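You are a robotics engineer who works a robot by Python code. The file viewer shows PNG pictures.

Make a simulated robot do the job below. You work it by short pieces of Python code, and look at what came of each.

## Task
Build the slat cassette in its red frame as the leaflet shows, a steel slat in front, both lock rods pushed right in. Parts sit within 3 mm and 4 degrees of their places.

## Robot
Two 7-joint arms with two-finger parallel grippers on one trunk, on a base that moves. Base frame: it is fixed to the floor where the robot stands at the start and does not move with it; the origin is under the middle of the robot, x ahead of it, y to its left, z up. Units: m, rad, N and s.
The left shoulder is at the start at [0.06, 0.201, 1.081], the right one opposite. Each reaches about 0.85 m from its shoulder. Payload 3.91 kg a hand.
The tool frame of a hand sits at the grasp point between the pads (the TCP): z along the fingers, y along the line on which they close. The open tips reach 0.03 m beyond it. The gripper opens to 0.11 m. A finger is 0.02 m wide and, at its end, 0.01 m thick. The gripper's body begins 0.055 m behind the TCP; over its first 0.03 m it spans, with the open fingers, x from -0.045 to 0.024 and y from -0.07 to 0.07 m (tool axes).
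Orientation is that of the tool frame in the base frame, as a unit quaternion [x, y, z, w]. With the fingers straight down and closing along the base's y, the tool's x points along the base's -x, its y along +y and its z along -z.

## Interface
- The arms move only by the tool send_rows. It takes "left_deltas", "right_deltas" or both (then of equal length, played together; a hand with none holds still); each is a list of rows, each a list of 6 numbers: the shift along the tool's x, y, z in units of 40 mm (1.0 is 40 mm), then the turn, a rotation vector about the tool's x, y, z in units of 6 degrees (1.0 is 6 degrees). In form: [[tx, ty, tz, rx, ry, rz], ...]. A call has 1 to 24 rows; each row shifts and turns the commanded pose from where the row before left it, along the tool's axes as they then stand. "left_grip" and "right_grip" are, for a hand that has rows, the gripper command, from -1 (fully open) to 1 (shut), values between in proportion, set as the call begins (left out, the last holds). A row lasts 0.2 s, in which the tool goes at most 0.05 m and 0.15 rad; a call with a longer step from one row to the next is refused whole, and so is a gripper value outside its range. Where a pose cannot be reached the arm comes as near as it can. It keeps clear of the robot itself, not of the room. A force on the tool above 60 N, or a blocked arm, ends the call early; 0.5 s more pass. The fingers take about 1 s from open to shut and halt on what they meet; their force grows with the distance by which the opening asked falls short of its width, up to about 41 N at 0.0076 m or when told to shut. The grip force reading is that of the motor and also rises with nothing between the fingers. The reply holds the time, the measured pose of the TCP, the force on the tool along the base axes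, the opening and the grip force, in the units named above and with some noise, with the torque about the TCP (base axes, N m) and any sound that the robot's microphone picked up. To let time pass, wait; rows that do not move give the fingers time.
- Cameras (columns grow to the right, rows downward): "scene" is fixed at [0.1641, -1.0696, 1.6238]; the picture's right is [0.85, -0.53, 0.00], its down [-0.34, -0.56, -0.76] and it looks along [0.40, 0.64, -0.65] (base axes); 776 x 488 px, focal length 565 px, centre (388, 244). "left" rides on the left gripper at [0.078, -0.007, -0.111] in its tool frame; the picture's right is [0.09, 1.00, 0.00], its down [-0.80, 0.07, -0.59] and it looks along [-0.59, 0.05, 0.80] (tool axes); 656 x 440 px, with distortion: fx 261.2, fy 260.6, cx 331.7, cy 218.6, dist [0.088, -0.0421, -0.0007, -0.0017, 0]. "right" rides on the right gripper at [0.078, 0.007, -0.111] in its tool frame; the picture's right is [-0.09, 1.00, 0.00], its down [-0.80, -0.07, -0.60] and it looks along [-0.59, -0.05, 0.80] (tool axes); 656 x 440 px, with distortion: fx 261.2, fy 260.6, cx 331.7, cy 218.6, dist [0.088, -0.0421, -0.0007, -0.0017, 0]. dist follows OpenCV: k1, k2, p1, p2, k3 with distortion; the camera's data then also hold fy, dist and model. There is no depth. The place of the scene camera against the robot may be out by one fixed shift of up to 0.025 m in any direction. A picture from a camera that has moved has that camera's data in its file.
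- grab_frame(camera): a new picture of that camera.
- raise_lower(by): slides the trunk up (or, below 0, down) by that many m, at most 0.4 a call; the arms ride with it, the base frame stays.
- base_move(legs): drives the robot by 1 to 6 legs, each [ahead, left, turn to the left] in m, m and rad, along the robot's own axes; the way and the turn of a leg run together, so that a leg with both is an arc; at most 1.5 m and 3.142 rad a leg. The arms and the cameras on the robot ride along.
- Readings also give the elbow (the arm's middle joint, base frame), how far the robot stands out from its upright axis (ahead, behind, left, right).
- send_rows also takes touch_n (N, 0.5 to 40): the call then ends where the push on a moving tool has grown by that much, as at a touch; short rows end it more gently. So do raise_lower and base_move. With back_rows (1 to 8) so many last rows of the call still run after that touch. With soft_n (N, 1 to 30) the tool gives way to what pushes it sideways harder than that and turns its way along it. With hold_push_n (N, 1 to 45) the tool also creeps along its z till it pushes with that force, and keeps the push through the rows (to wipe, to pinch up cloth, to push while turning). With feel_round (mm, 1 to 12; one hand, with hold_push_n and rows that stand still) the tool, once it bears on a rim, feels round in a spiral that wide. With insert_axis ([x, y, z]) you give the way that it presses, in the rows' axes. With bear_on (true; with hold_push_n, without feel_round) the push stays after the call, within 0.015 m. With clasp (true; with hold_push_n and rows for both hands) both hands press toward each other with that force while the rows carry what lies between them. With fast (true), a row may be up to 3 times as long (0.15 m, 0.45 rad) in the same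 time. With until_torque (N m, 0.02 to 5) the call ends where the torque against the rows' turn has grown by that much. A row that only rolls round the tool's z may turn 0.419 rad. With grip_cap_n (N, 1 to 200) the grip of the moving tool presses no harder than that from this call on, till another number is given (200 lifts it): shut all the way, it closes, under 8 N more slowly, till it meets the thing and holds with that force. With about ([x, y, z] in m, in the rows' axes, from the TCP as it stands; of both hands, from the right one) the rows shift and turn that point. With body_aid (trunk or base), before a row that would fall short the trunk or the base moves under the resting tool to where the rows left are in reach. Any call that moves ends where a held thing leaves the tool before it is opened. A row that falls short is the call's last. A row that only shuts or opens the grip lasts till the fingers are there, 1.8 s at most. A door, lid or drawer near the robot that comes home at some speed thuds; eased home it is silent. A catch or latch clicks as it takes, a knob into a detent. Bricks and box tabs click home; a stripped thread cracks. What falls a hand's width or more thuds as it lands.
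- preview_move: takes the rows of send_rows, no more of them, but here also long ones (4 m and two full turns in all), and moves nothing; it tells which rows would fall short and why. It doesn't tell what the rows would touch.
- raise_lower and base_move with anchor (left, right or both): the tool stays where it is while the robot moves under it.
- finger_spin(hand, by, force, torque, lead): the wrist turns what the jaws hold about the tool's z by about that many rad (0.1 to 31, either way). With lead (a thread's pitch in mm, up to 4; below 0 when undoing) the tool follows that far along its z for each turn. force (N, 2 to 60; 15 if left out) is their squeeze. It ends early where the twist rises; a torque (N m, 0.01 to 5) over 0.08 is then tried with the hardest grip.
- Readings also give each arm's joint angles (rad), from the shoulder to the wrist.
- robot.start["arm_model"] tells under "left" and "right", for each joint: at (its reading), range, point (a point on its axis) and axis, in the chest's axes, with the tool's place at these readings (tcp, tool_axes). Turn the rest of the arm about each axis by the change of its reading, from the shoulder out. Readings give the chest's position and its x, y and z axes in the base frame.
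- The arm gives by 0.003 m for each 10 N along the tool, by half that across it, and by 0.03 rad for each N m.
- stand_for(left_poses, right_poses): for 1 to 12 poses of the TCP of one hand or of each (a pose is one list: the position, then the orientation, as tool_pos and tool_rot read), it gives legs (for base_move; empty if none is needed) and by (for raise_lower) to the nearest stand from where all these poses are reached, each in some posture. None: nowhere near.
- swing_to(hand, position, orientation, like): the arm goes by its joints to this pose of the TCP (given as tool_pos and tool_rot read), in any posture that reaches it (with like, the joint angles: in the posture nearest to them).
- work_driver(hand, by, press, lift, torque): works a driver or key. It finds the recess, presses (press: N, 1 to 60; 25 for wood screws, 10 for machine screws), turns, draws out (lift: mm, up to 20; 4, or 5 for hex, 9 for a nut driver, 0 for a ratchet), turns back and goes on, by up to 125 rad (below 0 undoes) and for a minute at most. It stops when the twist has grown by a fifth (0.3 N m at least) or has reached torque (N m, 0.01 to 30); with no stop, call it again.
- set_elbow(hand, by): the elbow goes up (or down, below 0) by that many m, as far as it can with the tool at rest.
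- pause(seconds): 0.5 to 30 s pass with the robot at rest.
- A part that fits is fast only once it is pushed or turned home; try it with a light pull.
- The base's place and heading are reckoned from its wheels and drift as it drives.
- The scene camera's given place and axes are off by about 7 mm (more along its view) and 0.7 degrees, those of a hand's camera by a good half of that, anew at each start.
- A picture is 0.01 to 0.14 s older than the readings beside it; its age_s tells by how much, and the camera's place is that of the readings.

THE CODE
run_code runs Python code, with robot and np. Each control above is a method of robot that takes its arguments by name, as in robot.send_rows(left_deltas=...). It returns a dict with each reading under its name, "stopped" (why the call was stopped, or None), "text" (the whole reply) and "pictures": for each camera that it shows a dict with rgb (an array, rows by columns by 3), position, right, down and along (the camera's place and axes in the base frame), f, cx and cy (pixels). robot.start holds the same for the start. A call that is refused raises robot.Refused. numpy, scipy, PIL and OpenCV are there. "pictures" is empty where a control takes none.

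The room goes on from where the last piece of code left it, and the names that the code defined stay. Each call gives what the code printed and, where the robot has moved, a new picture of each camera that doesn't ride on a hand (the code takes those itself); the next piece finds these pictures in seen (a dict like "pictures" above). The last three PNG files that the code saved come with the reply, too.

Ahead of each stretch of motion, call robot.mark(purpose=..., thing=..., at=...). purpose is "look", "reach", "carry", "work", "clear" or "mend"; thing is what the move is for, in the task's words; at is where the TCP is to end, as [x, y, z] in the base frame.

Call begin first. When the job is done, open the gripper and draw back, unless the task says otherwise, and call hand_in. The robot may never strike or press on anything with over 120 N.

Request:
begin()

```text
The code runs in /workdir/runs/start0.
clock: 0.0
left_tool_pos: [0.3777, -0.0084, 1.1238]
left_tool_rot: [0.0, 1.0, 0.001, -0.001]
left_ft_force: [-1.1, -0.1, 0.3]
left_wrist_torque: [-0.02, -0.01, -0.01]
left_gripper_width: 0.1097
left_grip_force: 0.1
left_joint angles: [-0.731, 0.445, -0.005, 1.602, -0.264, 1.34, 0.817]
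left_elbow: [0.1692, 0.2159, 1.4014]
right_tool_pos: [0.1817, -0.5666, 1.1548]
right_tool_rot: [0.001, 1.0, 0.0, -0.001]
right_ft_force: [-0.3, 0.6, 1.2]
right_wrist_torque: [-0.05, 0.02, 0.01]
right_gripper_width: 0.1098
right_grip_force: 0.0
right_joint angles: [0.778, -0.101, -0.295, 1.499, -0.195, 1.429, -1.08]
right_elbow: [0.0393, -0.2922, 1.4059]
trunk travel left (down, up): [-0.525, 0.065]
robot x, y, heading: [-0.0011, 0.0039, 0.003]
stands out: [0.43, 0.287, 0.298, 0.638]
chest position: [0.0013, -0.0001, 1.0805]
chest axes: [[1.0, 0.0, -0.001], [0.0, 1.0, 0.0011], [0.001, -0.0011, 1.0]]
at 0 s; pictures: scene
```

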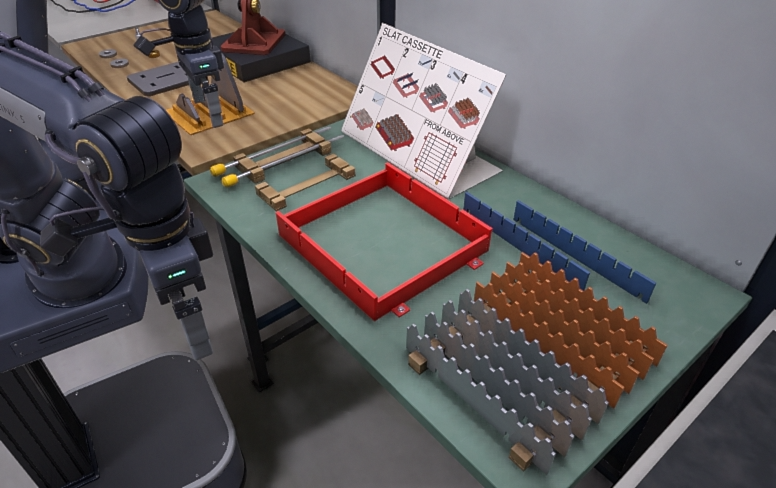

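```python
from PIL import Image
import cv2, os
print(robot.start.keys())
print(robot.start['arm_model'])
sc=robot.start['pictures']['scene']
print({k:v for k,v in sc.items() if k!='rgb'})
def save(img,name,scale=1,crop=None):
    if crop is not None:
        x0,y0,x1,y1=crop; img=img[y0:y1,x0:x1]
    if scale!=1: img=cv2.resize(img,None,fx=scale,fy=scale,interpolation=cv2.INTER_CUBIC)
    Image.fromarray(img).save(name)
r=robot.grab_frame(camera='left'); L=r['pictures']['left']; print({k:v for k,v in L.items() if k!='rgb'})
r=robot.grab_frame(camera='right'); R=r['pictures']['right']
save(L['rgb'],'l.png',2); save(R['rgb'],'r.png',2)
save(sc['rgb'],'s.png',6,(330,10,520,210))
print(r['text'])
```

```text
dict_keys(['stopped', 'text', 'clock', 'left_tool_pos', 'left_tool_rot', 'left_ft_force', 'left_wrist_torque', 'left_gripper_width', 'left_grip_force', 'left_joint angles', 'left_elbow', 'right_tool_pos', 'right_tool_rot', 'right_ft_force', 'right_wrist_torque', 'right_gripper_width', 'right_grip_force', 'right_joint angles', 'right_elbow', 'trunk travel left (down, up)', 'robot x, y, heading', 'stands out', 'chest position', 'chest axes', 'pictures', 'arm_model'])
{'left': {'at': [-0.73059, 0.44506, -0.00576, 1.60169, -0.26407, 1.34024, 0.81751], 'range': [[-2.25147, 2.25147], [-1.46608, 2.05949], [-2.56563, 2.56563], [0.03491, 2.6529], [-2.86234, 2.86234], [-2.00713, 2.00713], [-3.00197, 3.00197]], 'point': [[0.0591, 0.1472, -0.1511], [0.059, 0.2026, 0.0001], [0.0914, 0.2067, 0.0961], [0.167, 0.2163, 0.32], [0.2335, 0.1454, 0.2974], [0.3748, -0.0054, 0.2492], [0.3749, -0.0055, 0.1792]], 'axis': [[-0.0009, 0.3439, 0.939], [0.6676, 0.6993, -0.2555], [-0.3197, -0.0406, -0.9467], [0.6637, 0.7035, -0.2543], [-0.6661, 0.7105, 0.2271], [0.7295, 0.684, -0.0001], [-0.0009, 0.0011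, 1.0]], 'slides': [False, False, False, False, False, False, False], 'tcp': [0.375, -0.0056, 0.0442], 'tool_axes': [[-1.0, 0.0001, -0.0009], [0.0001, 1.0, -0.0011], [0.0009, -0.0011, -1.0]]}, 'right': {'at': [0.77877, -0.1014, -0.29496, 1.49976, -0.1946, 1.42977, -1.07984], 'range': [[-2.25147, 2.25147], [-1.46608, 2.05949], [-2.56563, 2.56563], [0.03491, 2.6529], [-2.86234, 2.86234], [-2.00713, 2.00713], [-3.00197, 3.00197]], 'point': [[0.0591, -0.1452, -0.1508], [0.059, -0.2003, 0.0005], [0.0516, -0.228, 0.0978], [0.0343, -0.2926, 0.3247], [0.0809, -0.3798, 0.3108], [0.18, -0.5651, 0.2813], [0.1801, -0.5651, 0.2113]], 'axis': [[0.0009, 0.3419, -0.9397], [0.7022, 0.6688, 0.244], [-0.073, -0.2733, 0.9592], [0.8778, 0.4389, 0.1919], [0.4671, -0.8732, -0.1392], [0.8818, 0.4716, 0.0003], [0.0009, -0.001, -1.0]], 'slides': [False, False, False, False, False, False, False], 'tcp': [0.1802, -0.5653, 0.0763], 'tool_axes': [[-1.0, -0.0001, -0.0009], [-0.0001, 1.0, -0.001], [0.0009, -0.001, -1.0]]}}
{'position': array([ 0.1641, -1.0696,  1.6238]), 'right': array([ 0.8508, -0.5255,  0.    ]), 'down': array([-0.3435, -0.5561, -0.7568]), 'along': array([ 0.3977,  0.6439, -0.6536]), 'f': 564.9, 'cx': 388.0, 'cy': 244.0, 'age_s': 0.04}
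{'position': array([ 0.2979, -0.0158,  1.2359]), 'right': array([-8.680e-02,  9.962e-01, -2.000e-04]), 'down': array([0.8013, 0.07  , 0.5941]), 'along': array([ 0.592 ,  0.0515, -0.8044]), 'f': 261.2, 'cx': 331.7, 'cy': 218.6, 'fy': 260.6, 'dist': array([ 0.088 , -0.0421, -0.0007, -0.0017,  0.    ]), 'model': 'radial', 'age_s': 0.054}
taken
at 0 s; pictures: l.png, r.png, s.png
```

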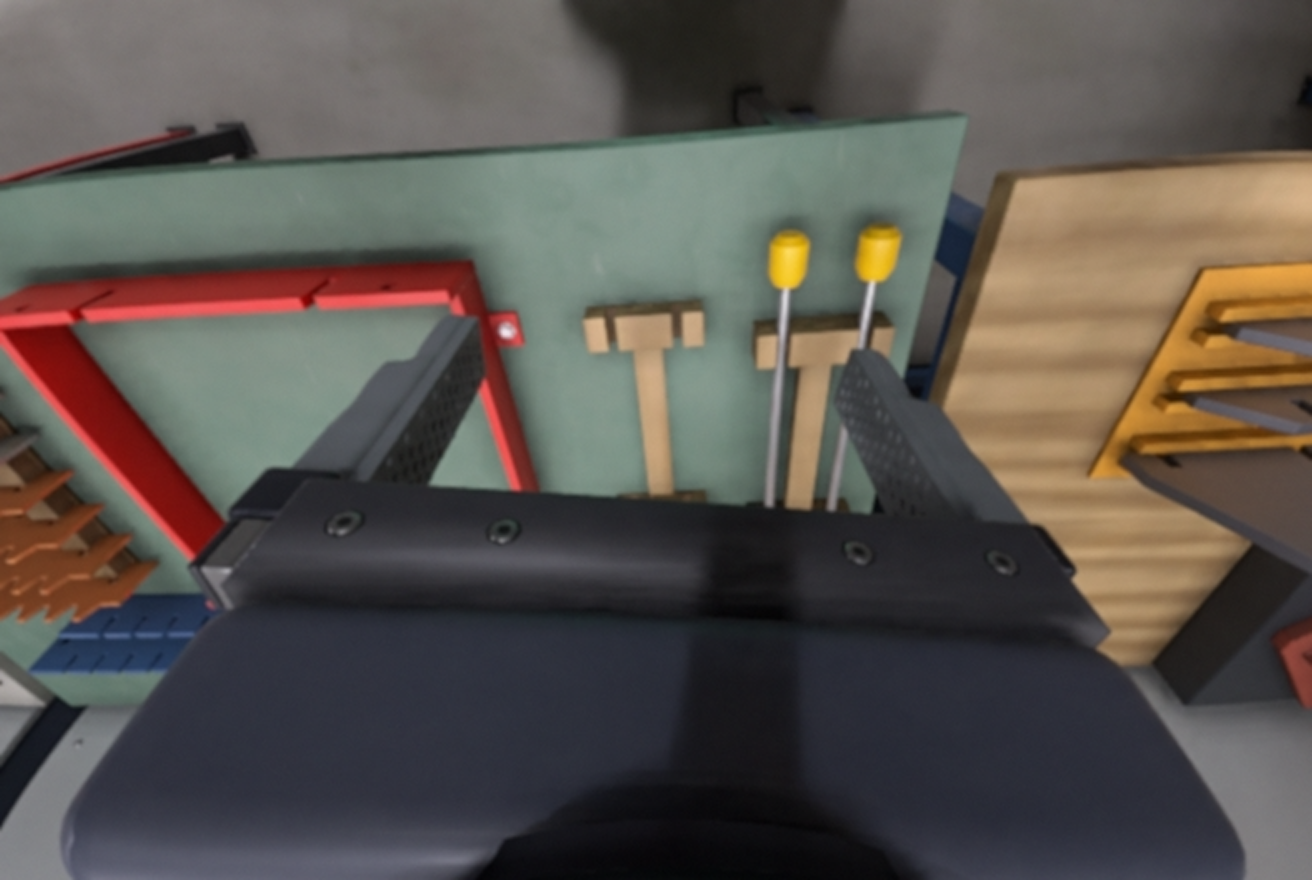

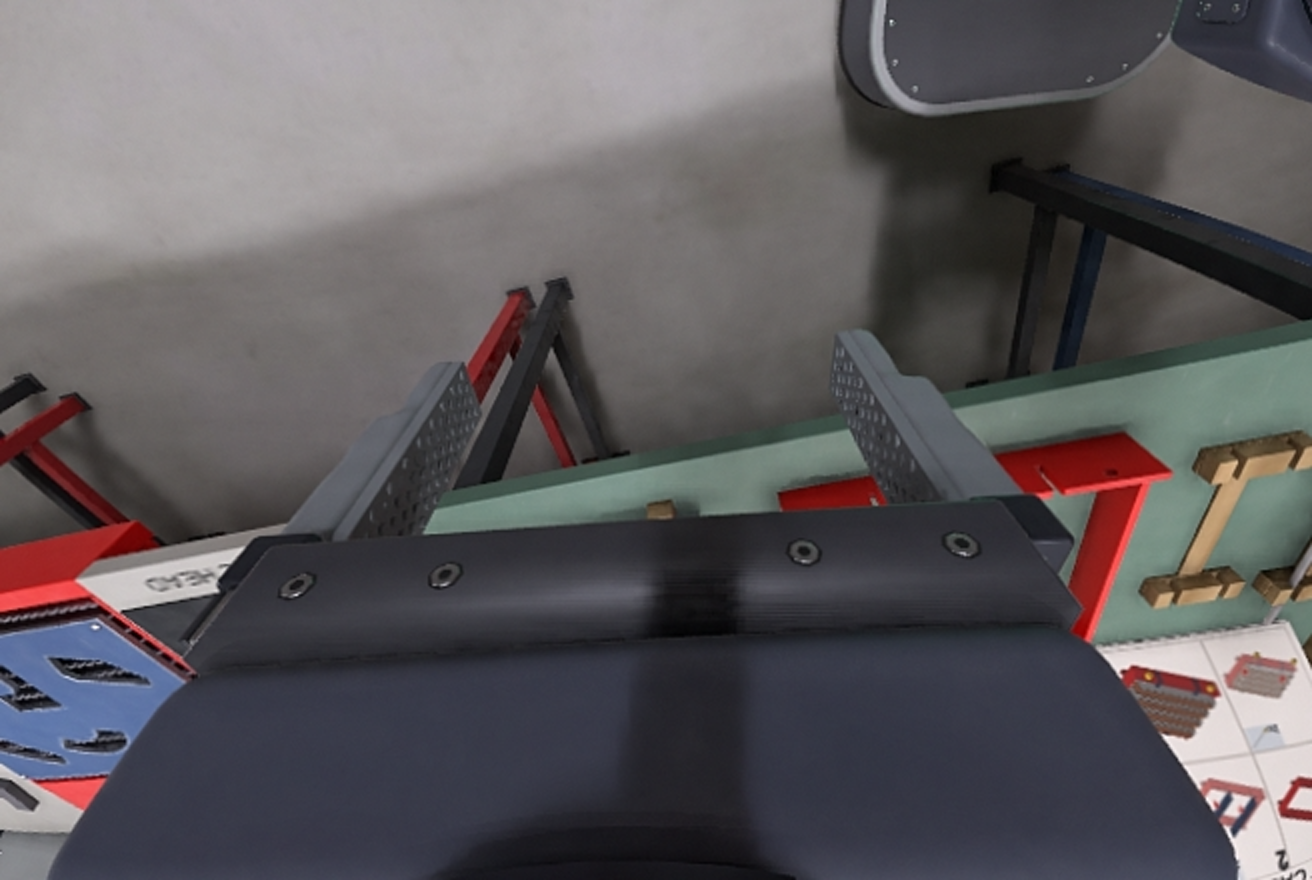

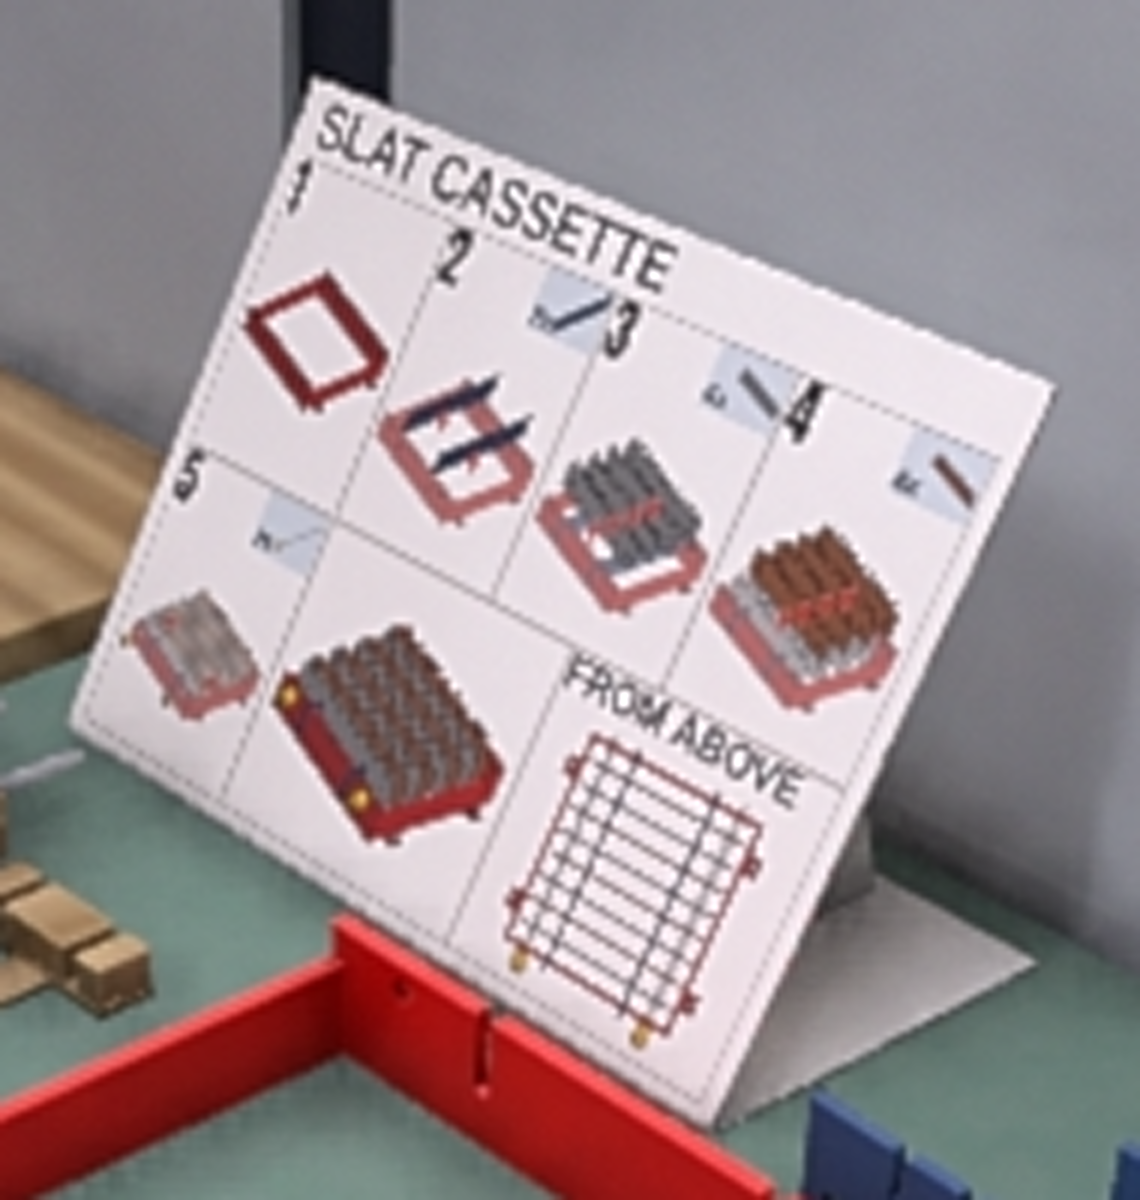

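```python
def avg(cam,n=6):
    ims=[];p=None
    for i in range(n):
        p=robot.grab_frame(camera=cam)['pictures'][cam]; ims.append(p['rgb'].astype(np.float32))
    p=dict(p); p['rgb']=np.clip(np.mean(ims,0)+.5,0,255).astype(np.uint8); return p
S0=avg('scene',10)
save(S0['rgb'],'a.png',5,(395,180,685,488))
save(S0['rgb'],'b.png',6,(265,150,505,330))
save(S0['rgb'],'c.png',8,(195,115,365,220))
```

```text
at 0 s; pictures: a.png, b.png, c.png
```

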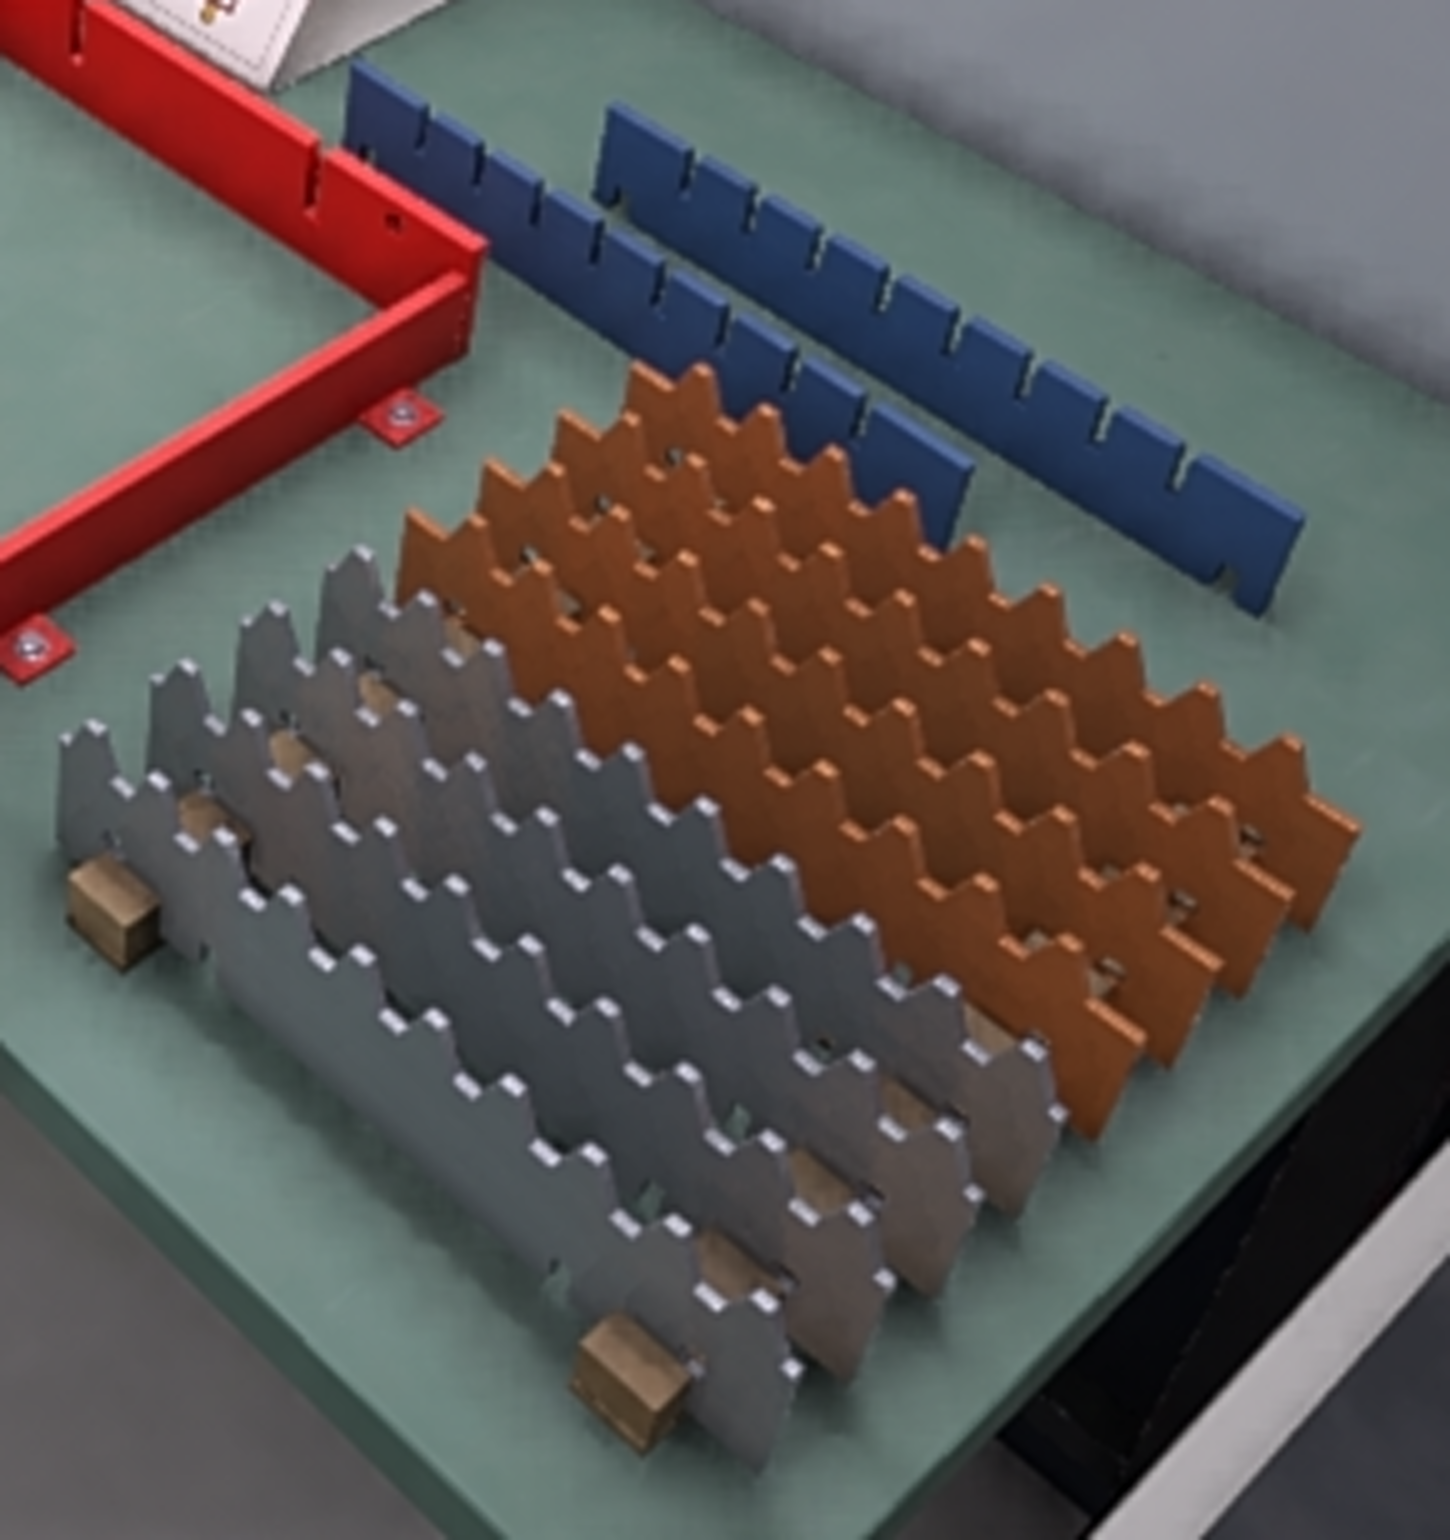

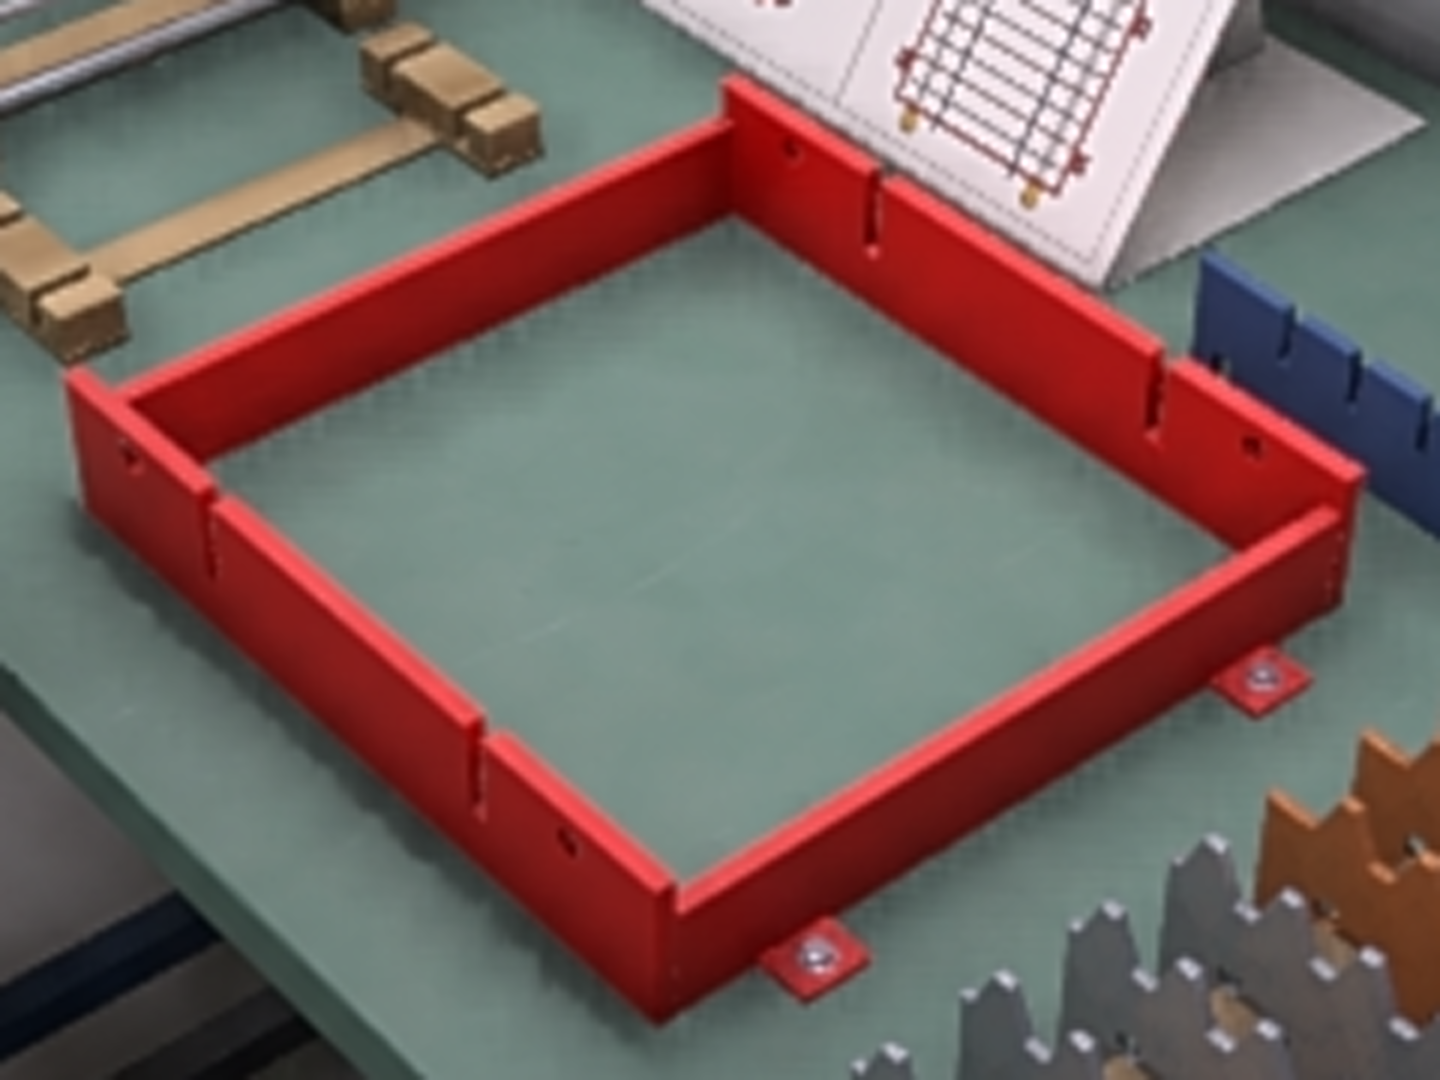

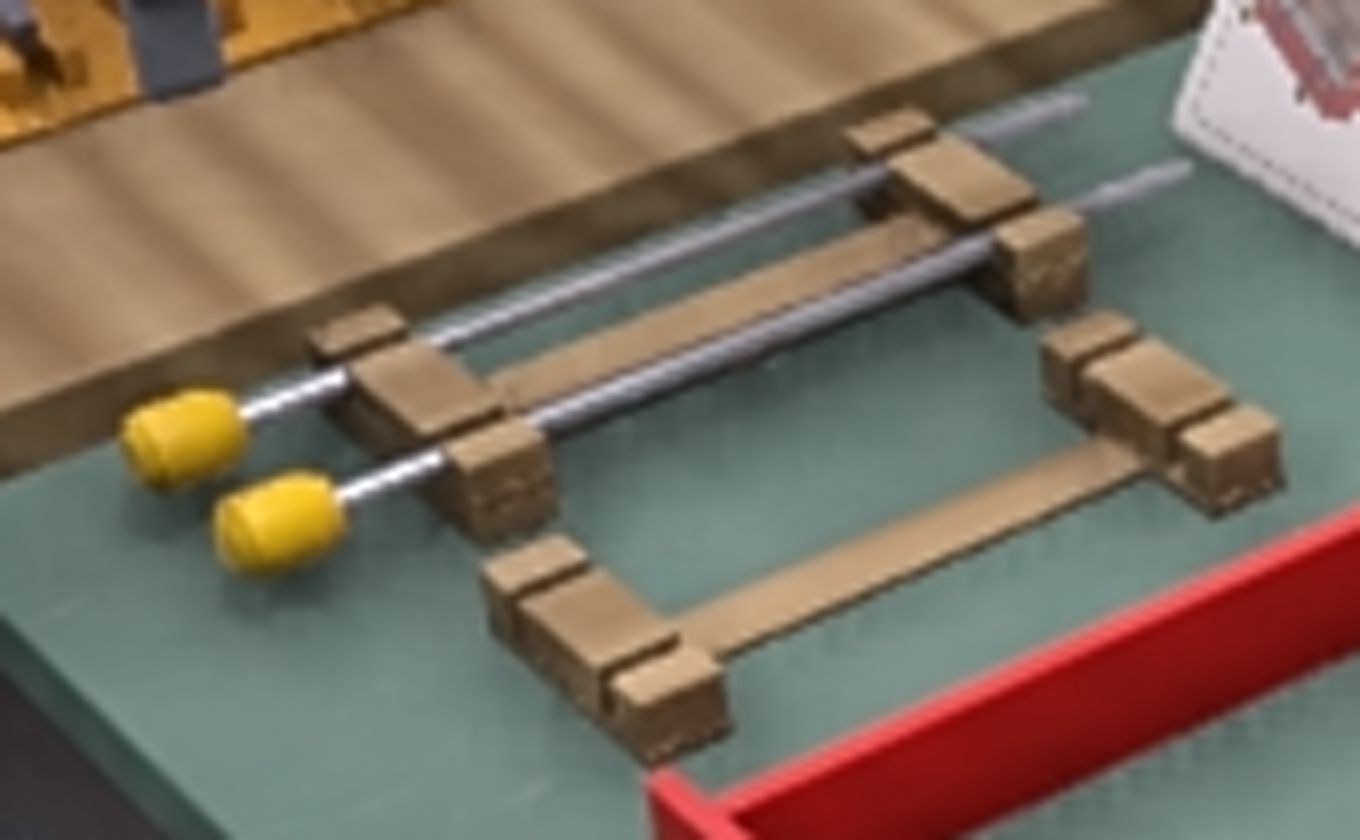

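```python
from scipy.spatial.transform import Rotation as Rot
from scipy.optimize import least_squares
np.set_printoptions(precision=4,suppress=True,linewidth=150)
def camR(p):
    M=np.array([p['right'],p['down'],p['along']],float); U,_,Vt=np.linalg.svd(M); return U@Vt
def camK(p): return np.array([[p['f'],0,p['cx']],[0,p.get('fy',p['f']),p['cy']],[0,0,1.]])
def camD(p): return np.array(p.get('dist',np.zeros(5)),float)
def ray(p,u,v):
    n=cv2.undistortPointsIter(np.array([[[u,v]]],float),camK(p),camD(p),None,None,(3,50,1e-9))[0,0]
    d=camR(p).T@np.array([n[0],n[1],1.]); return np.array(p['position'],float),d/np.linalg.norm(d)
def proj(p,X):
    X=np.atleast_2d(np.array(X,float)); c=(X-p['position'])@camR(p).T
    x=c[:,0]/c[:,2];y=c[:,1]/c[:,2];k1,k2,p1,p2,k3=camD(p);r2=x*x+y*y
    f=1+k1*r2+k2*r2**2+k3*r2**3
    xd=x*f+2*p1*x*y+p2*(r2+2*x*x); yd=y*f+p1*(r2+2*y*y)+2*p2*x*y
    K=camK(p); return np.stack([K[0,0]*xd+K[0,2],K[1,1]*yd+K[1,2]],1)
def onz(p,u,v,z):
    o,d=ray(p,u,v); return o+d*(z-o[2])/d[2]
def tri(obs):
    A=np.zeros((3,3));b=np.zeros(3);rs=[]
    for p,u,v in obs:
        o,d=ray(p,u,v);M=np.eye(3)-np.outer(d,d);A+=M;b+=M@o;rs.append((o,M))
    X=np.linalg.solve(A,b); return X,[round(float(np.linalg.norm(M@(X-o))),4) for o,M in rs]
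def zoom(p,name,crop,s,pts=None,lines=None,grid=10,gain=1.0):
    x0,y0,x1,y1=crop; im=p['rgb'][y0:y1,x0:x1]
    if gain!=1: im=np.clip(im.astype(float)*gain,0,255).astype(np.uint8)
    im=cv2.resize(im,None,fx=s,fy=s,interpolation=cv2.INTER_CUBIC).copy()
    T=lambda u,v:(int(round((u-x0+.5)*s-.5)),int(round((v-y0+.5)*s-.5)))
    if grid:
        for u in range((x0//grid+1)*grid,x1,grid):
            a=T(u,y0)[0]; cv2.line(im,(a,0),(a,8),(255,255,0),1)
            if grid*s>35 or (u//grid)%2==0: cv2.putText(im,str(u),(a-13,20),0,0.4,(255,255,0),1)
        for v in range((y0//grid+1)*grid,y1,grid):
            a=T(x0,v)[1]; cv2.line(im,(0,a),(8,a),(255,255,0),1); cv2.putText(im,str(v),(10,a+4),0,0.4,(255,255,0),1)
    if lines is not None:
        for a,b in lines:
            q=proj(p,np.linspace(a,b,12))
            for i in range(11): cv2.line(im,T(*q[i]),T(*q[i+1]),(0,255,255),1,cv2.LINE_AA)
    if pts is not None:
        for q in proj(p,pts): cv2.drawMarker(im,T(*q),(0,255,0),cv2.MARKER_CROSS,9,1)
    Image.fromarray(im).save(name)
def unz(x,y,crop,s): return ((x+.5)/s-.5+crop[0],(y+.5)/s-.5+crop[1])
L0=avg('left',8);R0=avg('right',8)
zoom(L0,'a.png',(0,100,290,350),5)
zoom(L0,'b.png',(280,40,500,270),6)
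zoom(R0,'c.png',(380,150,656,440),5)
```

```text
at 0 s; pictures: a.png, b.png, c.png
```

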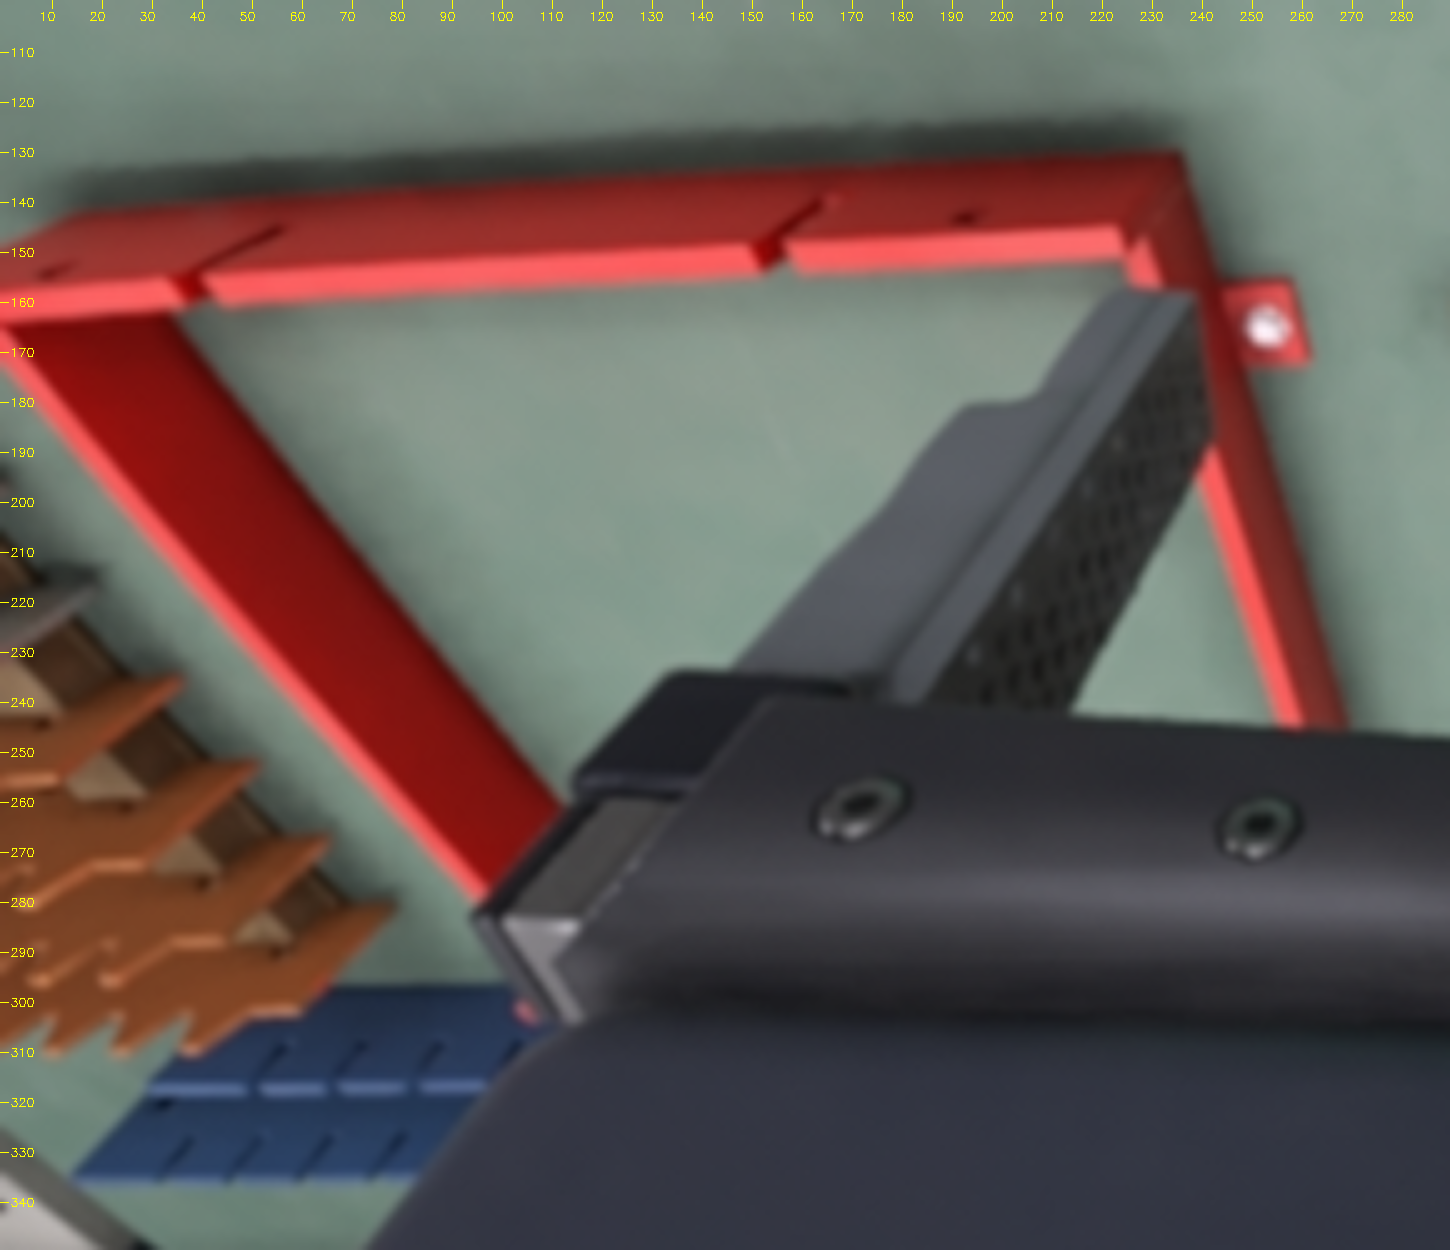

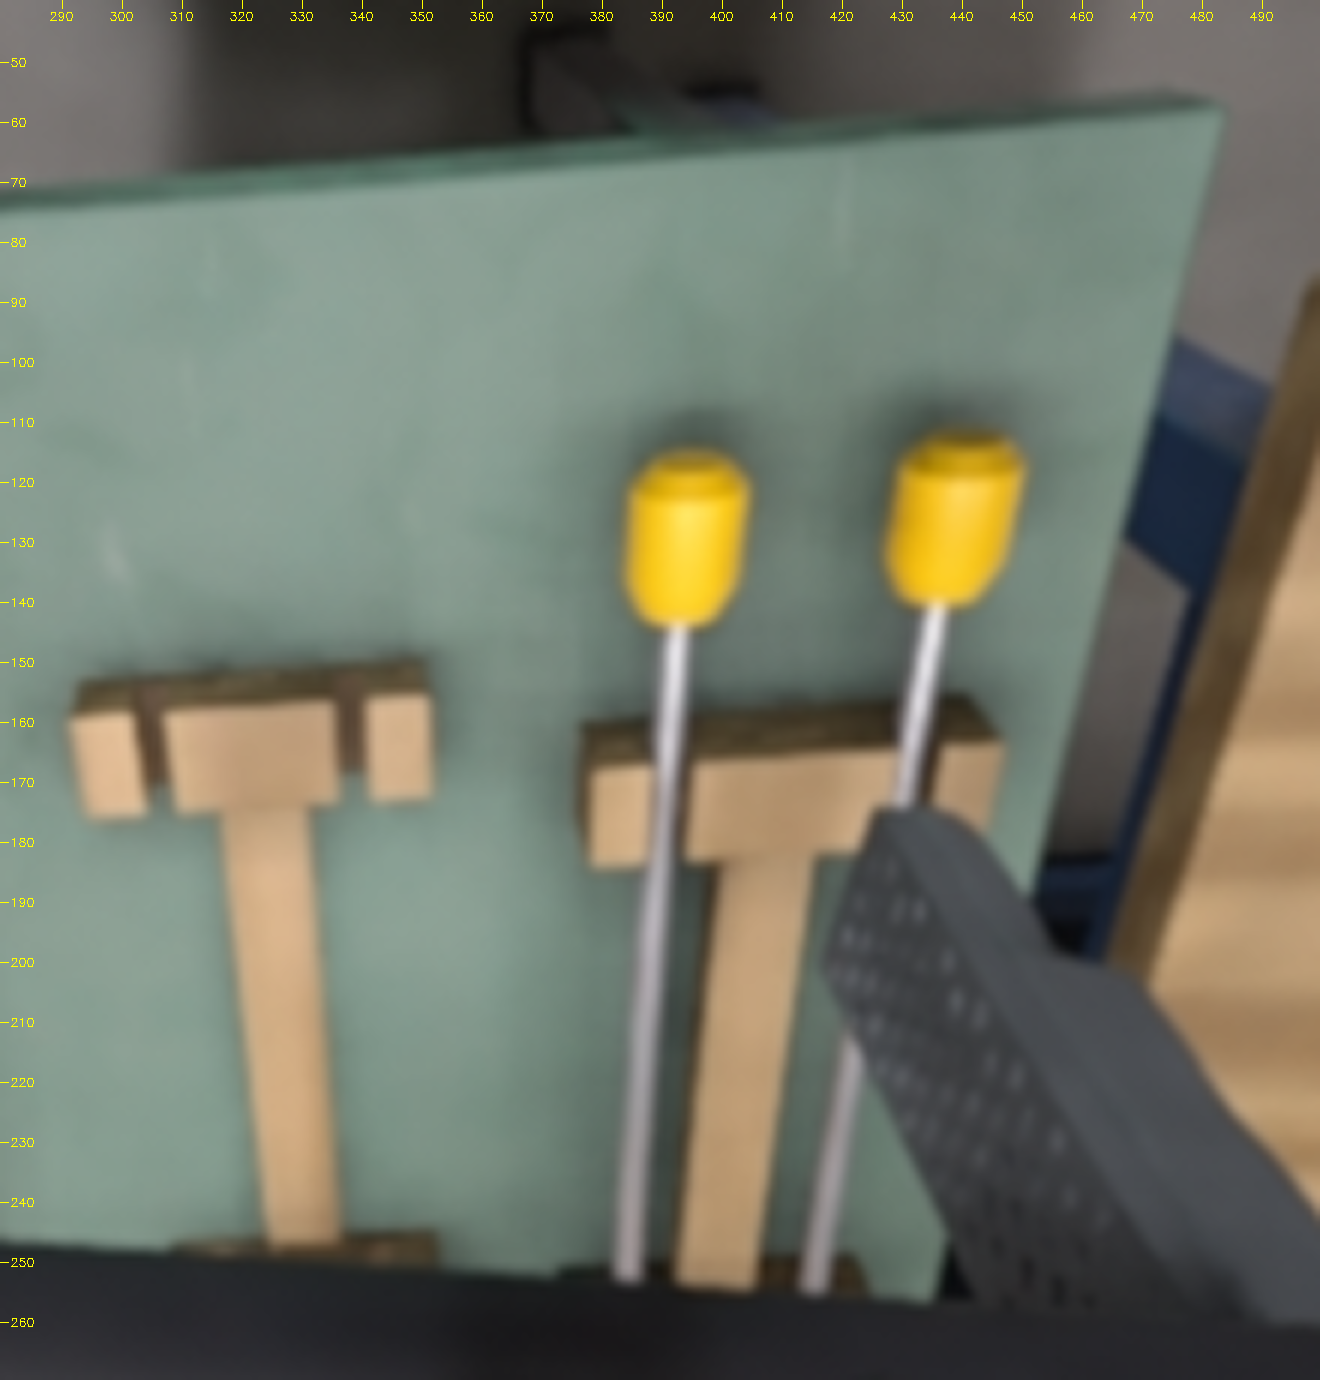

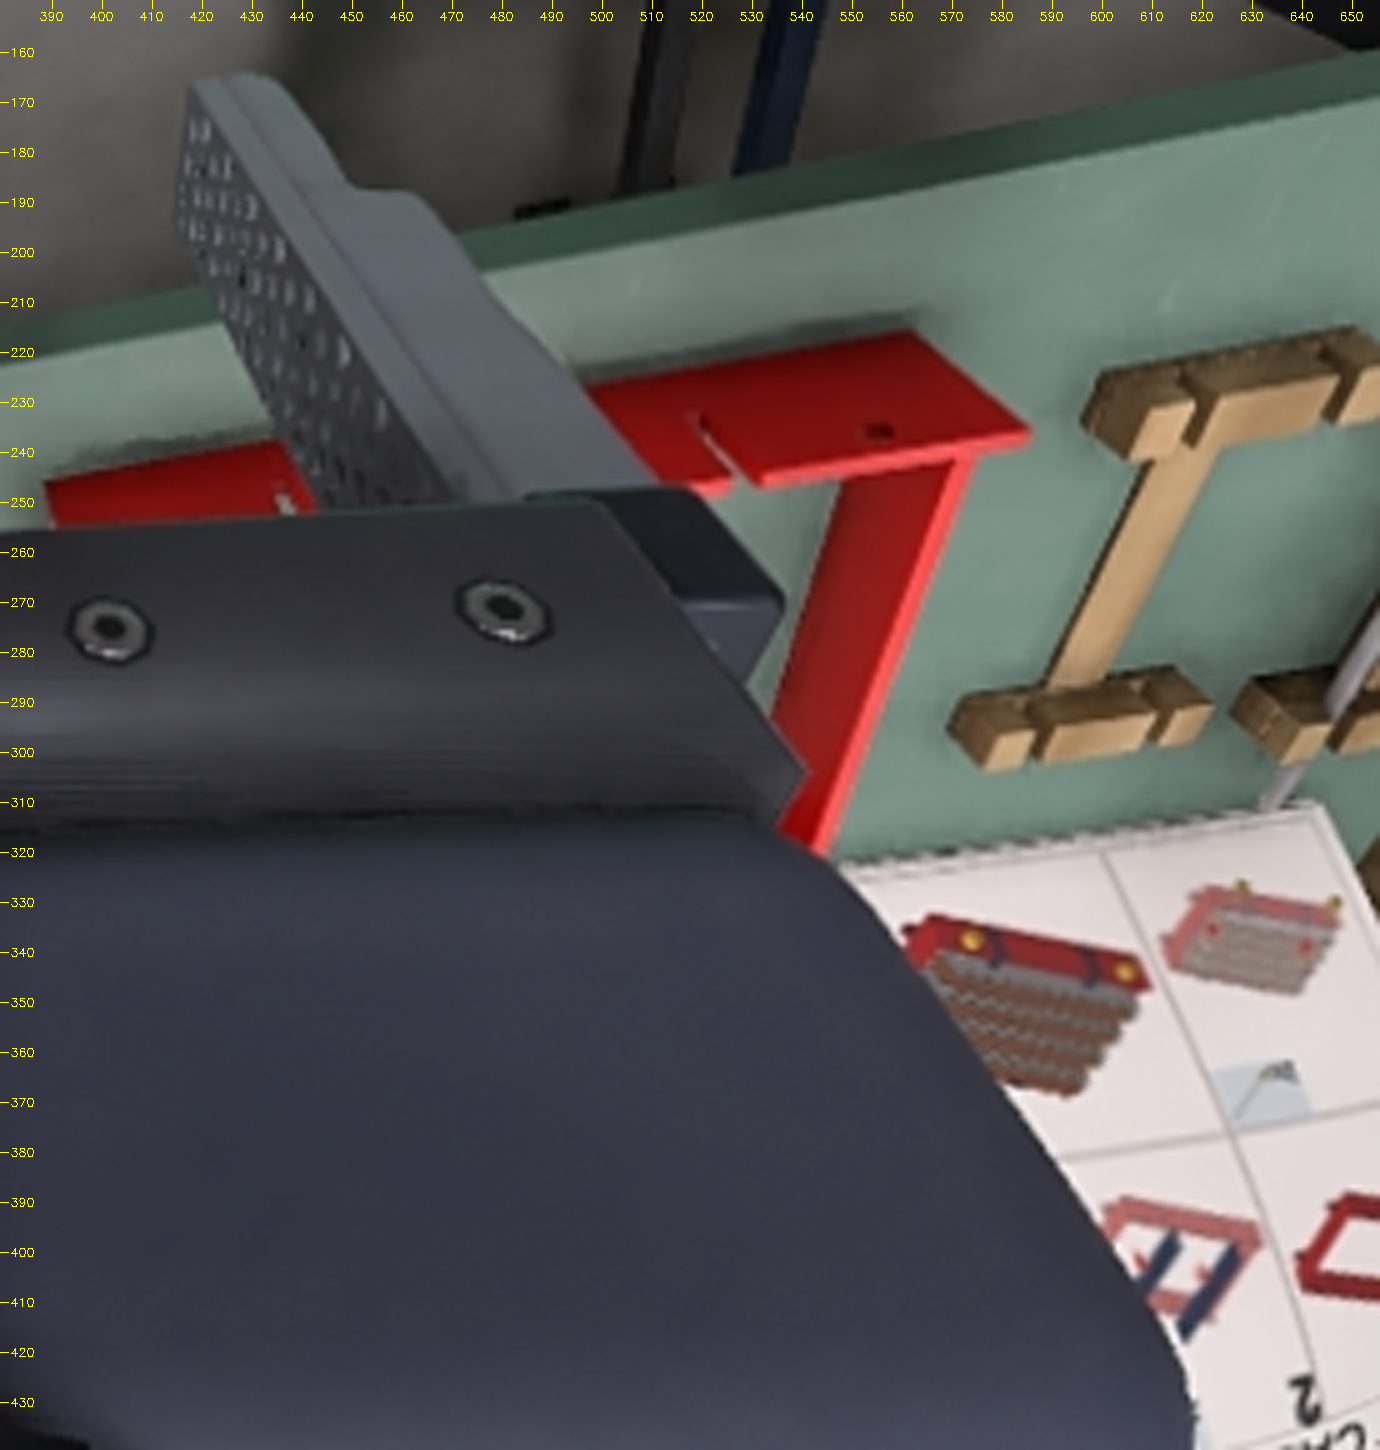

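```python
cL=(0,100,290,350);cL2=(280,40,500,270);cR=(380,150,656,440);cS=(265,150,505,330);cS2=(195,115,365,220);cS3=(395,180,685,488)
def o(p,x,y,c,s): return (p,*unz(x,y,c,s))
P={}
P['FL bottom']=[o(L0,1183,152,cL,5),o(R0,911,330,cR,5),o(S0,84,512,cS,6)]
P['FL top']=[o(L0,1118,227,cL,5),o(R0,1031,430,cR,5),o(S0,66,374,cS,6)]
P['FR bottom']=[o(L0,75,215,cL,5),o(R0,46,483,cR,5),o(S0,660,1026,cS,6)]
P['hole L']=[o(L0,967,218,cL,5),o(R0,879,432,cR,5),o(S0,130,455,cS,6)]
P['hole R']=[o(L0,55,272,cL,5),o(S0,568,843,cS,6)]
P['rest corner']=[o(L0,87,818,cL2,6),o(R0,1131,461,cR,5),o(S0,722,668,cS2,8)]
P['comb2 end']=[o(L0,72,1178,cL,5),o(S0,1303,516,cS3,5)]
P['comb1 end']=[o(L0,143,1088,cL,5),o(S0,972,466,cS3,5)]
for k,v in P.items():
    print(k,tri(v), tri(v[:2]) if len(v)>2 else '')
```

```text
FL bottom (array([ 0.4482, -0.1469,  0.8401]), [0.0091, 0.0031, 0.0072]) (array([ 0.4429, -0.1469,  0.8431]), [0.0054, 0.0054])
FL top (array([ 0.449 , -0.1466,  0.9004]), [0.0098, 0.0025, 0.0083]) (array([ 0.4432, -0.1468,  0.9023]), [0.0054, 0.0054])
FR bottom (array([ 0.497 , -0.4733,  0.8454]), [0.009, 0.002, 0.0071]) (array([ 0.4921, -0.4725,  0.8463]), [0.0052, 0.0052])
hole L (array([ 0.4539, -0.1889,  0.8913]), [0.0093, 0.0024, 0.0078]) (array([ 0.4484, -0.1888,  0.8931]), [0.0052, 0.0052])
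hole R (array([ 0.4899, -0.433 ,  0.892 ]), [0.0074, 0.0074]) 
rest corner (array([ 0.5045, -0.0587,  0.8619]), [0.0088, 0.0038, 0.0072]) (array([ 0.4978, -0.0596,  0.8661]), [0.0051, 0.0051])
comb2 end (array([ 0.9615, -0.7024,  0.8922]), [0.0053, 0.0053]) 
comb1 end (array([ 0.8778, -0.6206,  0.8932]), [0.0052, 0.0052])
at 0 s; pictures: none, as the robot has not moved
```

```python
# frame coords: origin = frame centre on table, u depth, v left, w up
def fpts(W,D,H,t,s,sw,hv,hz):
    a=D/2;b=W/2
    return [((-a,b,H),(66,374)),((-a+t,b,H),(85,367)),((-a,b,0),(84,512)),((-a,-b,H),(656,893)),((-a+t,-b,H),(676,882)),((-a,-b,0),(660,1026)),
    ((a-t,b,H),(723,80)),((a,b,H),(740,73)),((a-t,-b,H),(1350,479)),((a,-b,H),(1366,468)),((a,-b,0),(1342,603)),((a-t,b-t,0),(733,211)),
    ((-a,s+sw/2,H),(203,495)),((-a,s-sw/2,H),(216,506)),((-a,-s+sw/2,H),(468,726)),((-a,-s-sw/2,H),(485,741)),
    ((a-t,s+sw/2,H),(866,171)),((a-t,s-sw/2,H),(880,182)),((a-t,-s+sw/2,H),(1148,352)),((a-t,-s-sw/2,H),(1168,365)),
    ((-a,hv,hz),(130,455)),((-a,-hv,hz),(568,843)),((a-t,hv,hz),(793,150)),((a-t,-hv,hz),(1252,444))]
def Rz(a): return Rot.from_rotvec([0,0,a]).as_matrix()
def adj(p,dr,dp=np.zeros(3)):
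    q=dict(p);M=camR(p)@Rot.from_rotvec(dr).as_matrix().T;q['right'],q['down'],q['along']=M;q['position']=np.array(p['position'])+dp;return q
def res(x):
    q=adj(S0,[x[0],x[1],0]);pp=fpts(*x[5:])
    X=np.array([a for a,b in pp])@Rz(x[4]).T+[x[2],x[3],0.84]
    return (proj(q,X)-np.array([unz(*b,cS,6) for a,b in pp])).ravel()
s=least_squares(res,[0,0,0.62,-0.29,0.15,0.33,0.32,0.06,0.008,0.085,0.006,0.125,0.05]);print(s.x,np.std(s.fun));print(s.fun.reshape(-1,2).T.round(1))
x=s.x;S1=adj(S0,[x[0],x[1],0]);F0=np.array([x[2],x[3],0.84]);th0=x[4]
toF=lambda X:(np.array(X)-F0)@Rz(th0)
def sF(x,y,c,s,w): return toF(onz(S1,*unz(x,y,c,s),0.84+w))
def vert(pb,pt,c,s):
    b=onz(S1,*unz(*pb,c,s),0.84);r=least_squares(lambda h:proj(S1,b+[0,0,h[0]])[0]-unz(*pt,c,s),[0.05]);return toF(b),r.x,r.fun
print('comb2 R end',vert((1258,617),(1298,521),cS3,5));print('comb2 L end',vert((594,196),(608,105),cS3,5))
print('steel1',vert((757,1472),(787,1372),cS3,5));print('cu1',vert((1098,1142),(1138,1043),cS3,5));print('cu4',vert((1308,932),(1355,832),cS3,5))
zoom(S0,'a.png',(455,185,560,265),13)
zoom(S0,'b.png',(555,225,665,310),13)
```

```text
[ 0.0056 -0.0077  0.6444 -0.2725  0.1501  0.3307  0.3115  0.0599  0.0078  0.0754  0.0089  0.123   0.0491] 0.2976526710158983
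[[-0.2 -0.2  0.3  0.3  0.3 -0.   0.  -0.3 -0.4 -0.5  0.1  0.4 -0.6 -0.4 -0.3 -0.2  0.2  0.4  0.2 -0.1  0.6  0.4 -0.1  0.2]
 [ 0.4  0.2 -0.7 -0.1 -0.3  0.5 -0.1 -0.   0.   0.3 -0.1  0.4 -0.3  0.   0.   0.   0.1 -0.1  0.  -0.2  0.4 -0.3 -0.4  0.2]]
comb2 R end (array([ 0.2709, -0.4647, -0.    ]), array([0.051]), array([0.2262, 0.0974]))
comb2 L end (array([ 0.2802, -0.1292,  0.    ]), array([0.0505]), array([0.5653, 0.1051]))
steel1 (array([-0.1526, -0.5544,  0.    ]), array([0.0544]), array([1.2262, 0.4533]))
cu1 (array([ 0.0202, -0.556 ,  0.    ]), array([0.052]), array([0.867 , 0.3962]))
cu4 (array([ 0.1483, -0.5556,  0.    ]), array([0.0525]), array([0.463, 0.231]))
at 0 s; pictures: a.png, b.png
```

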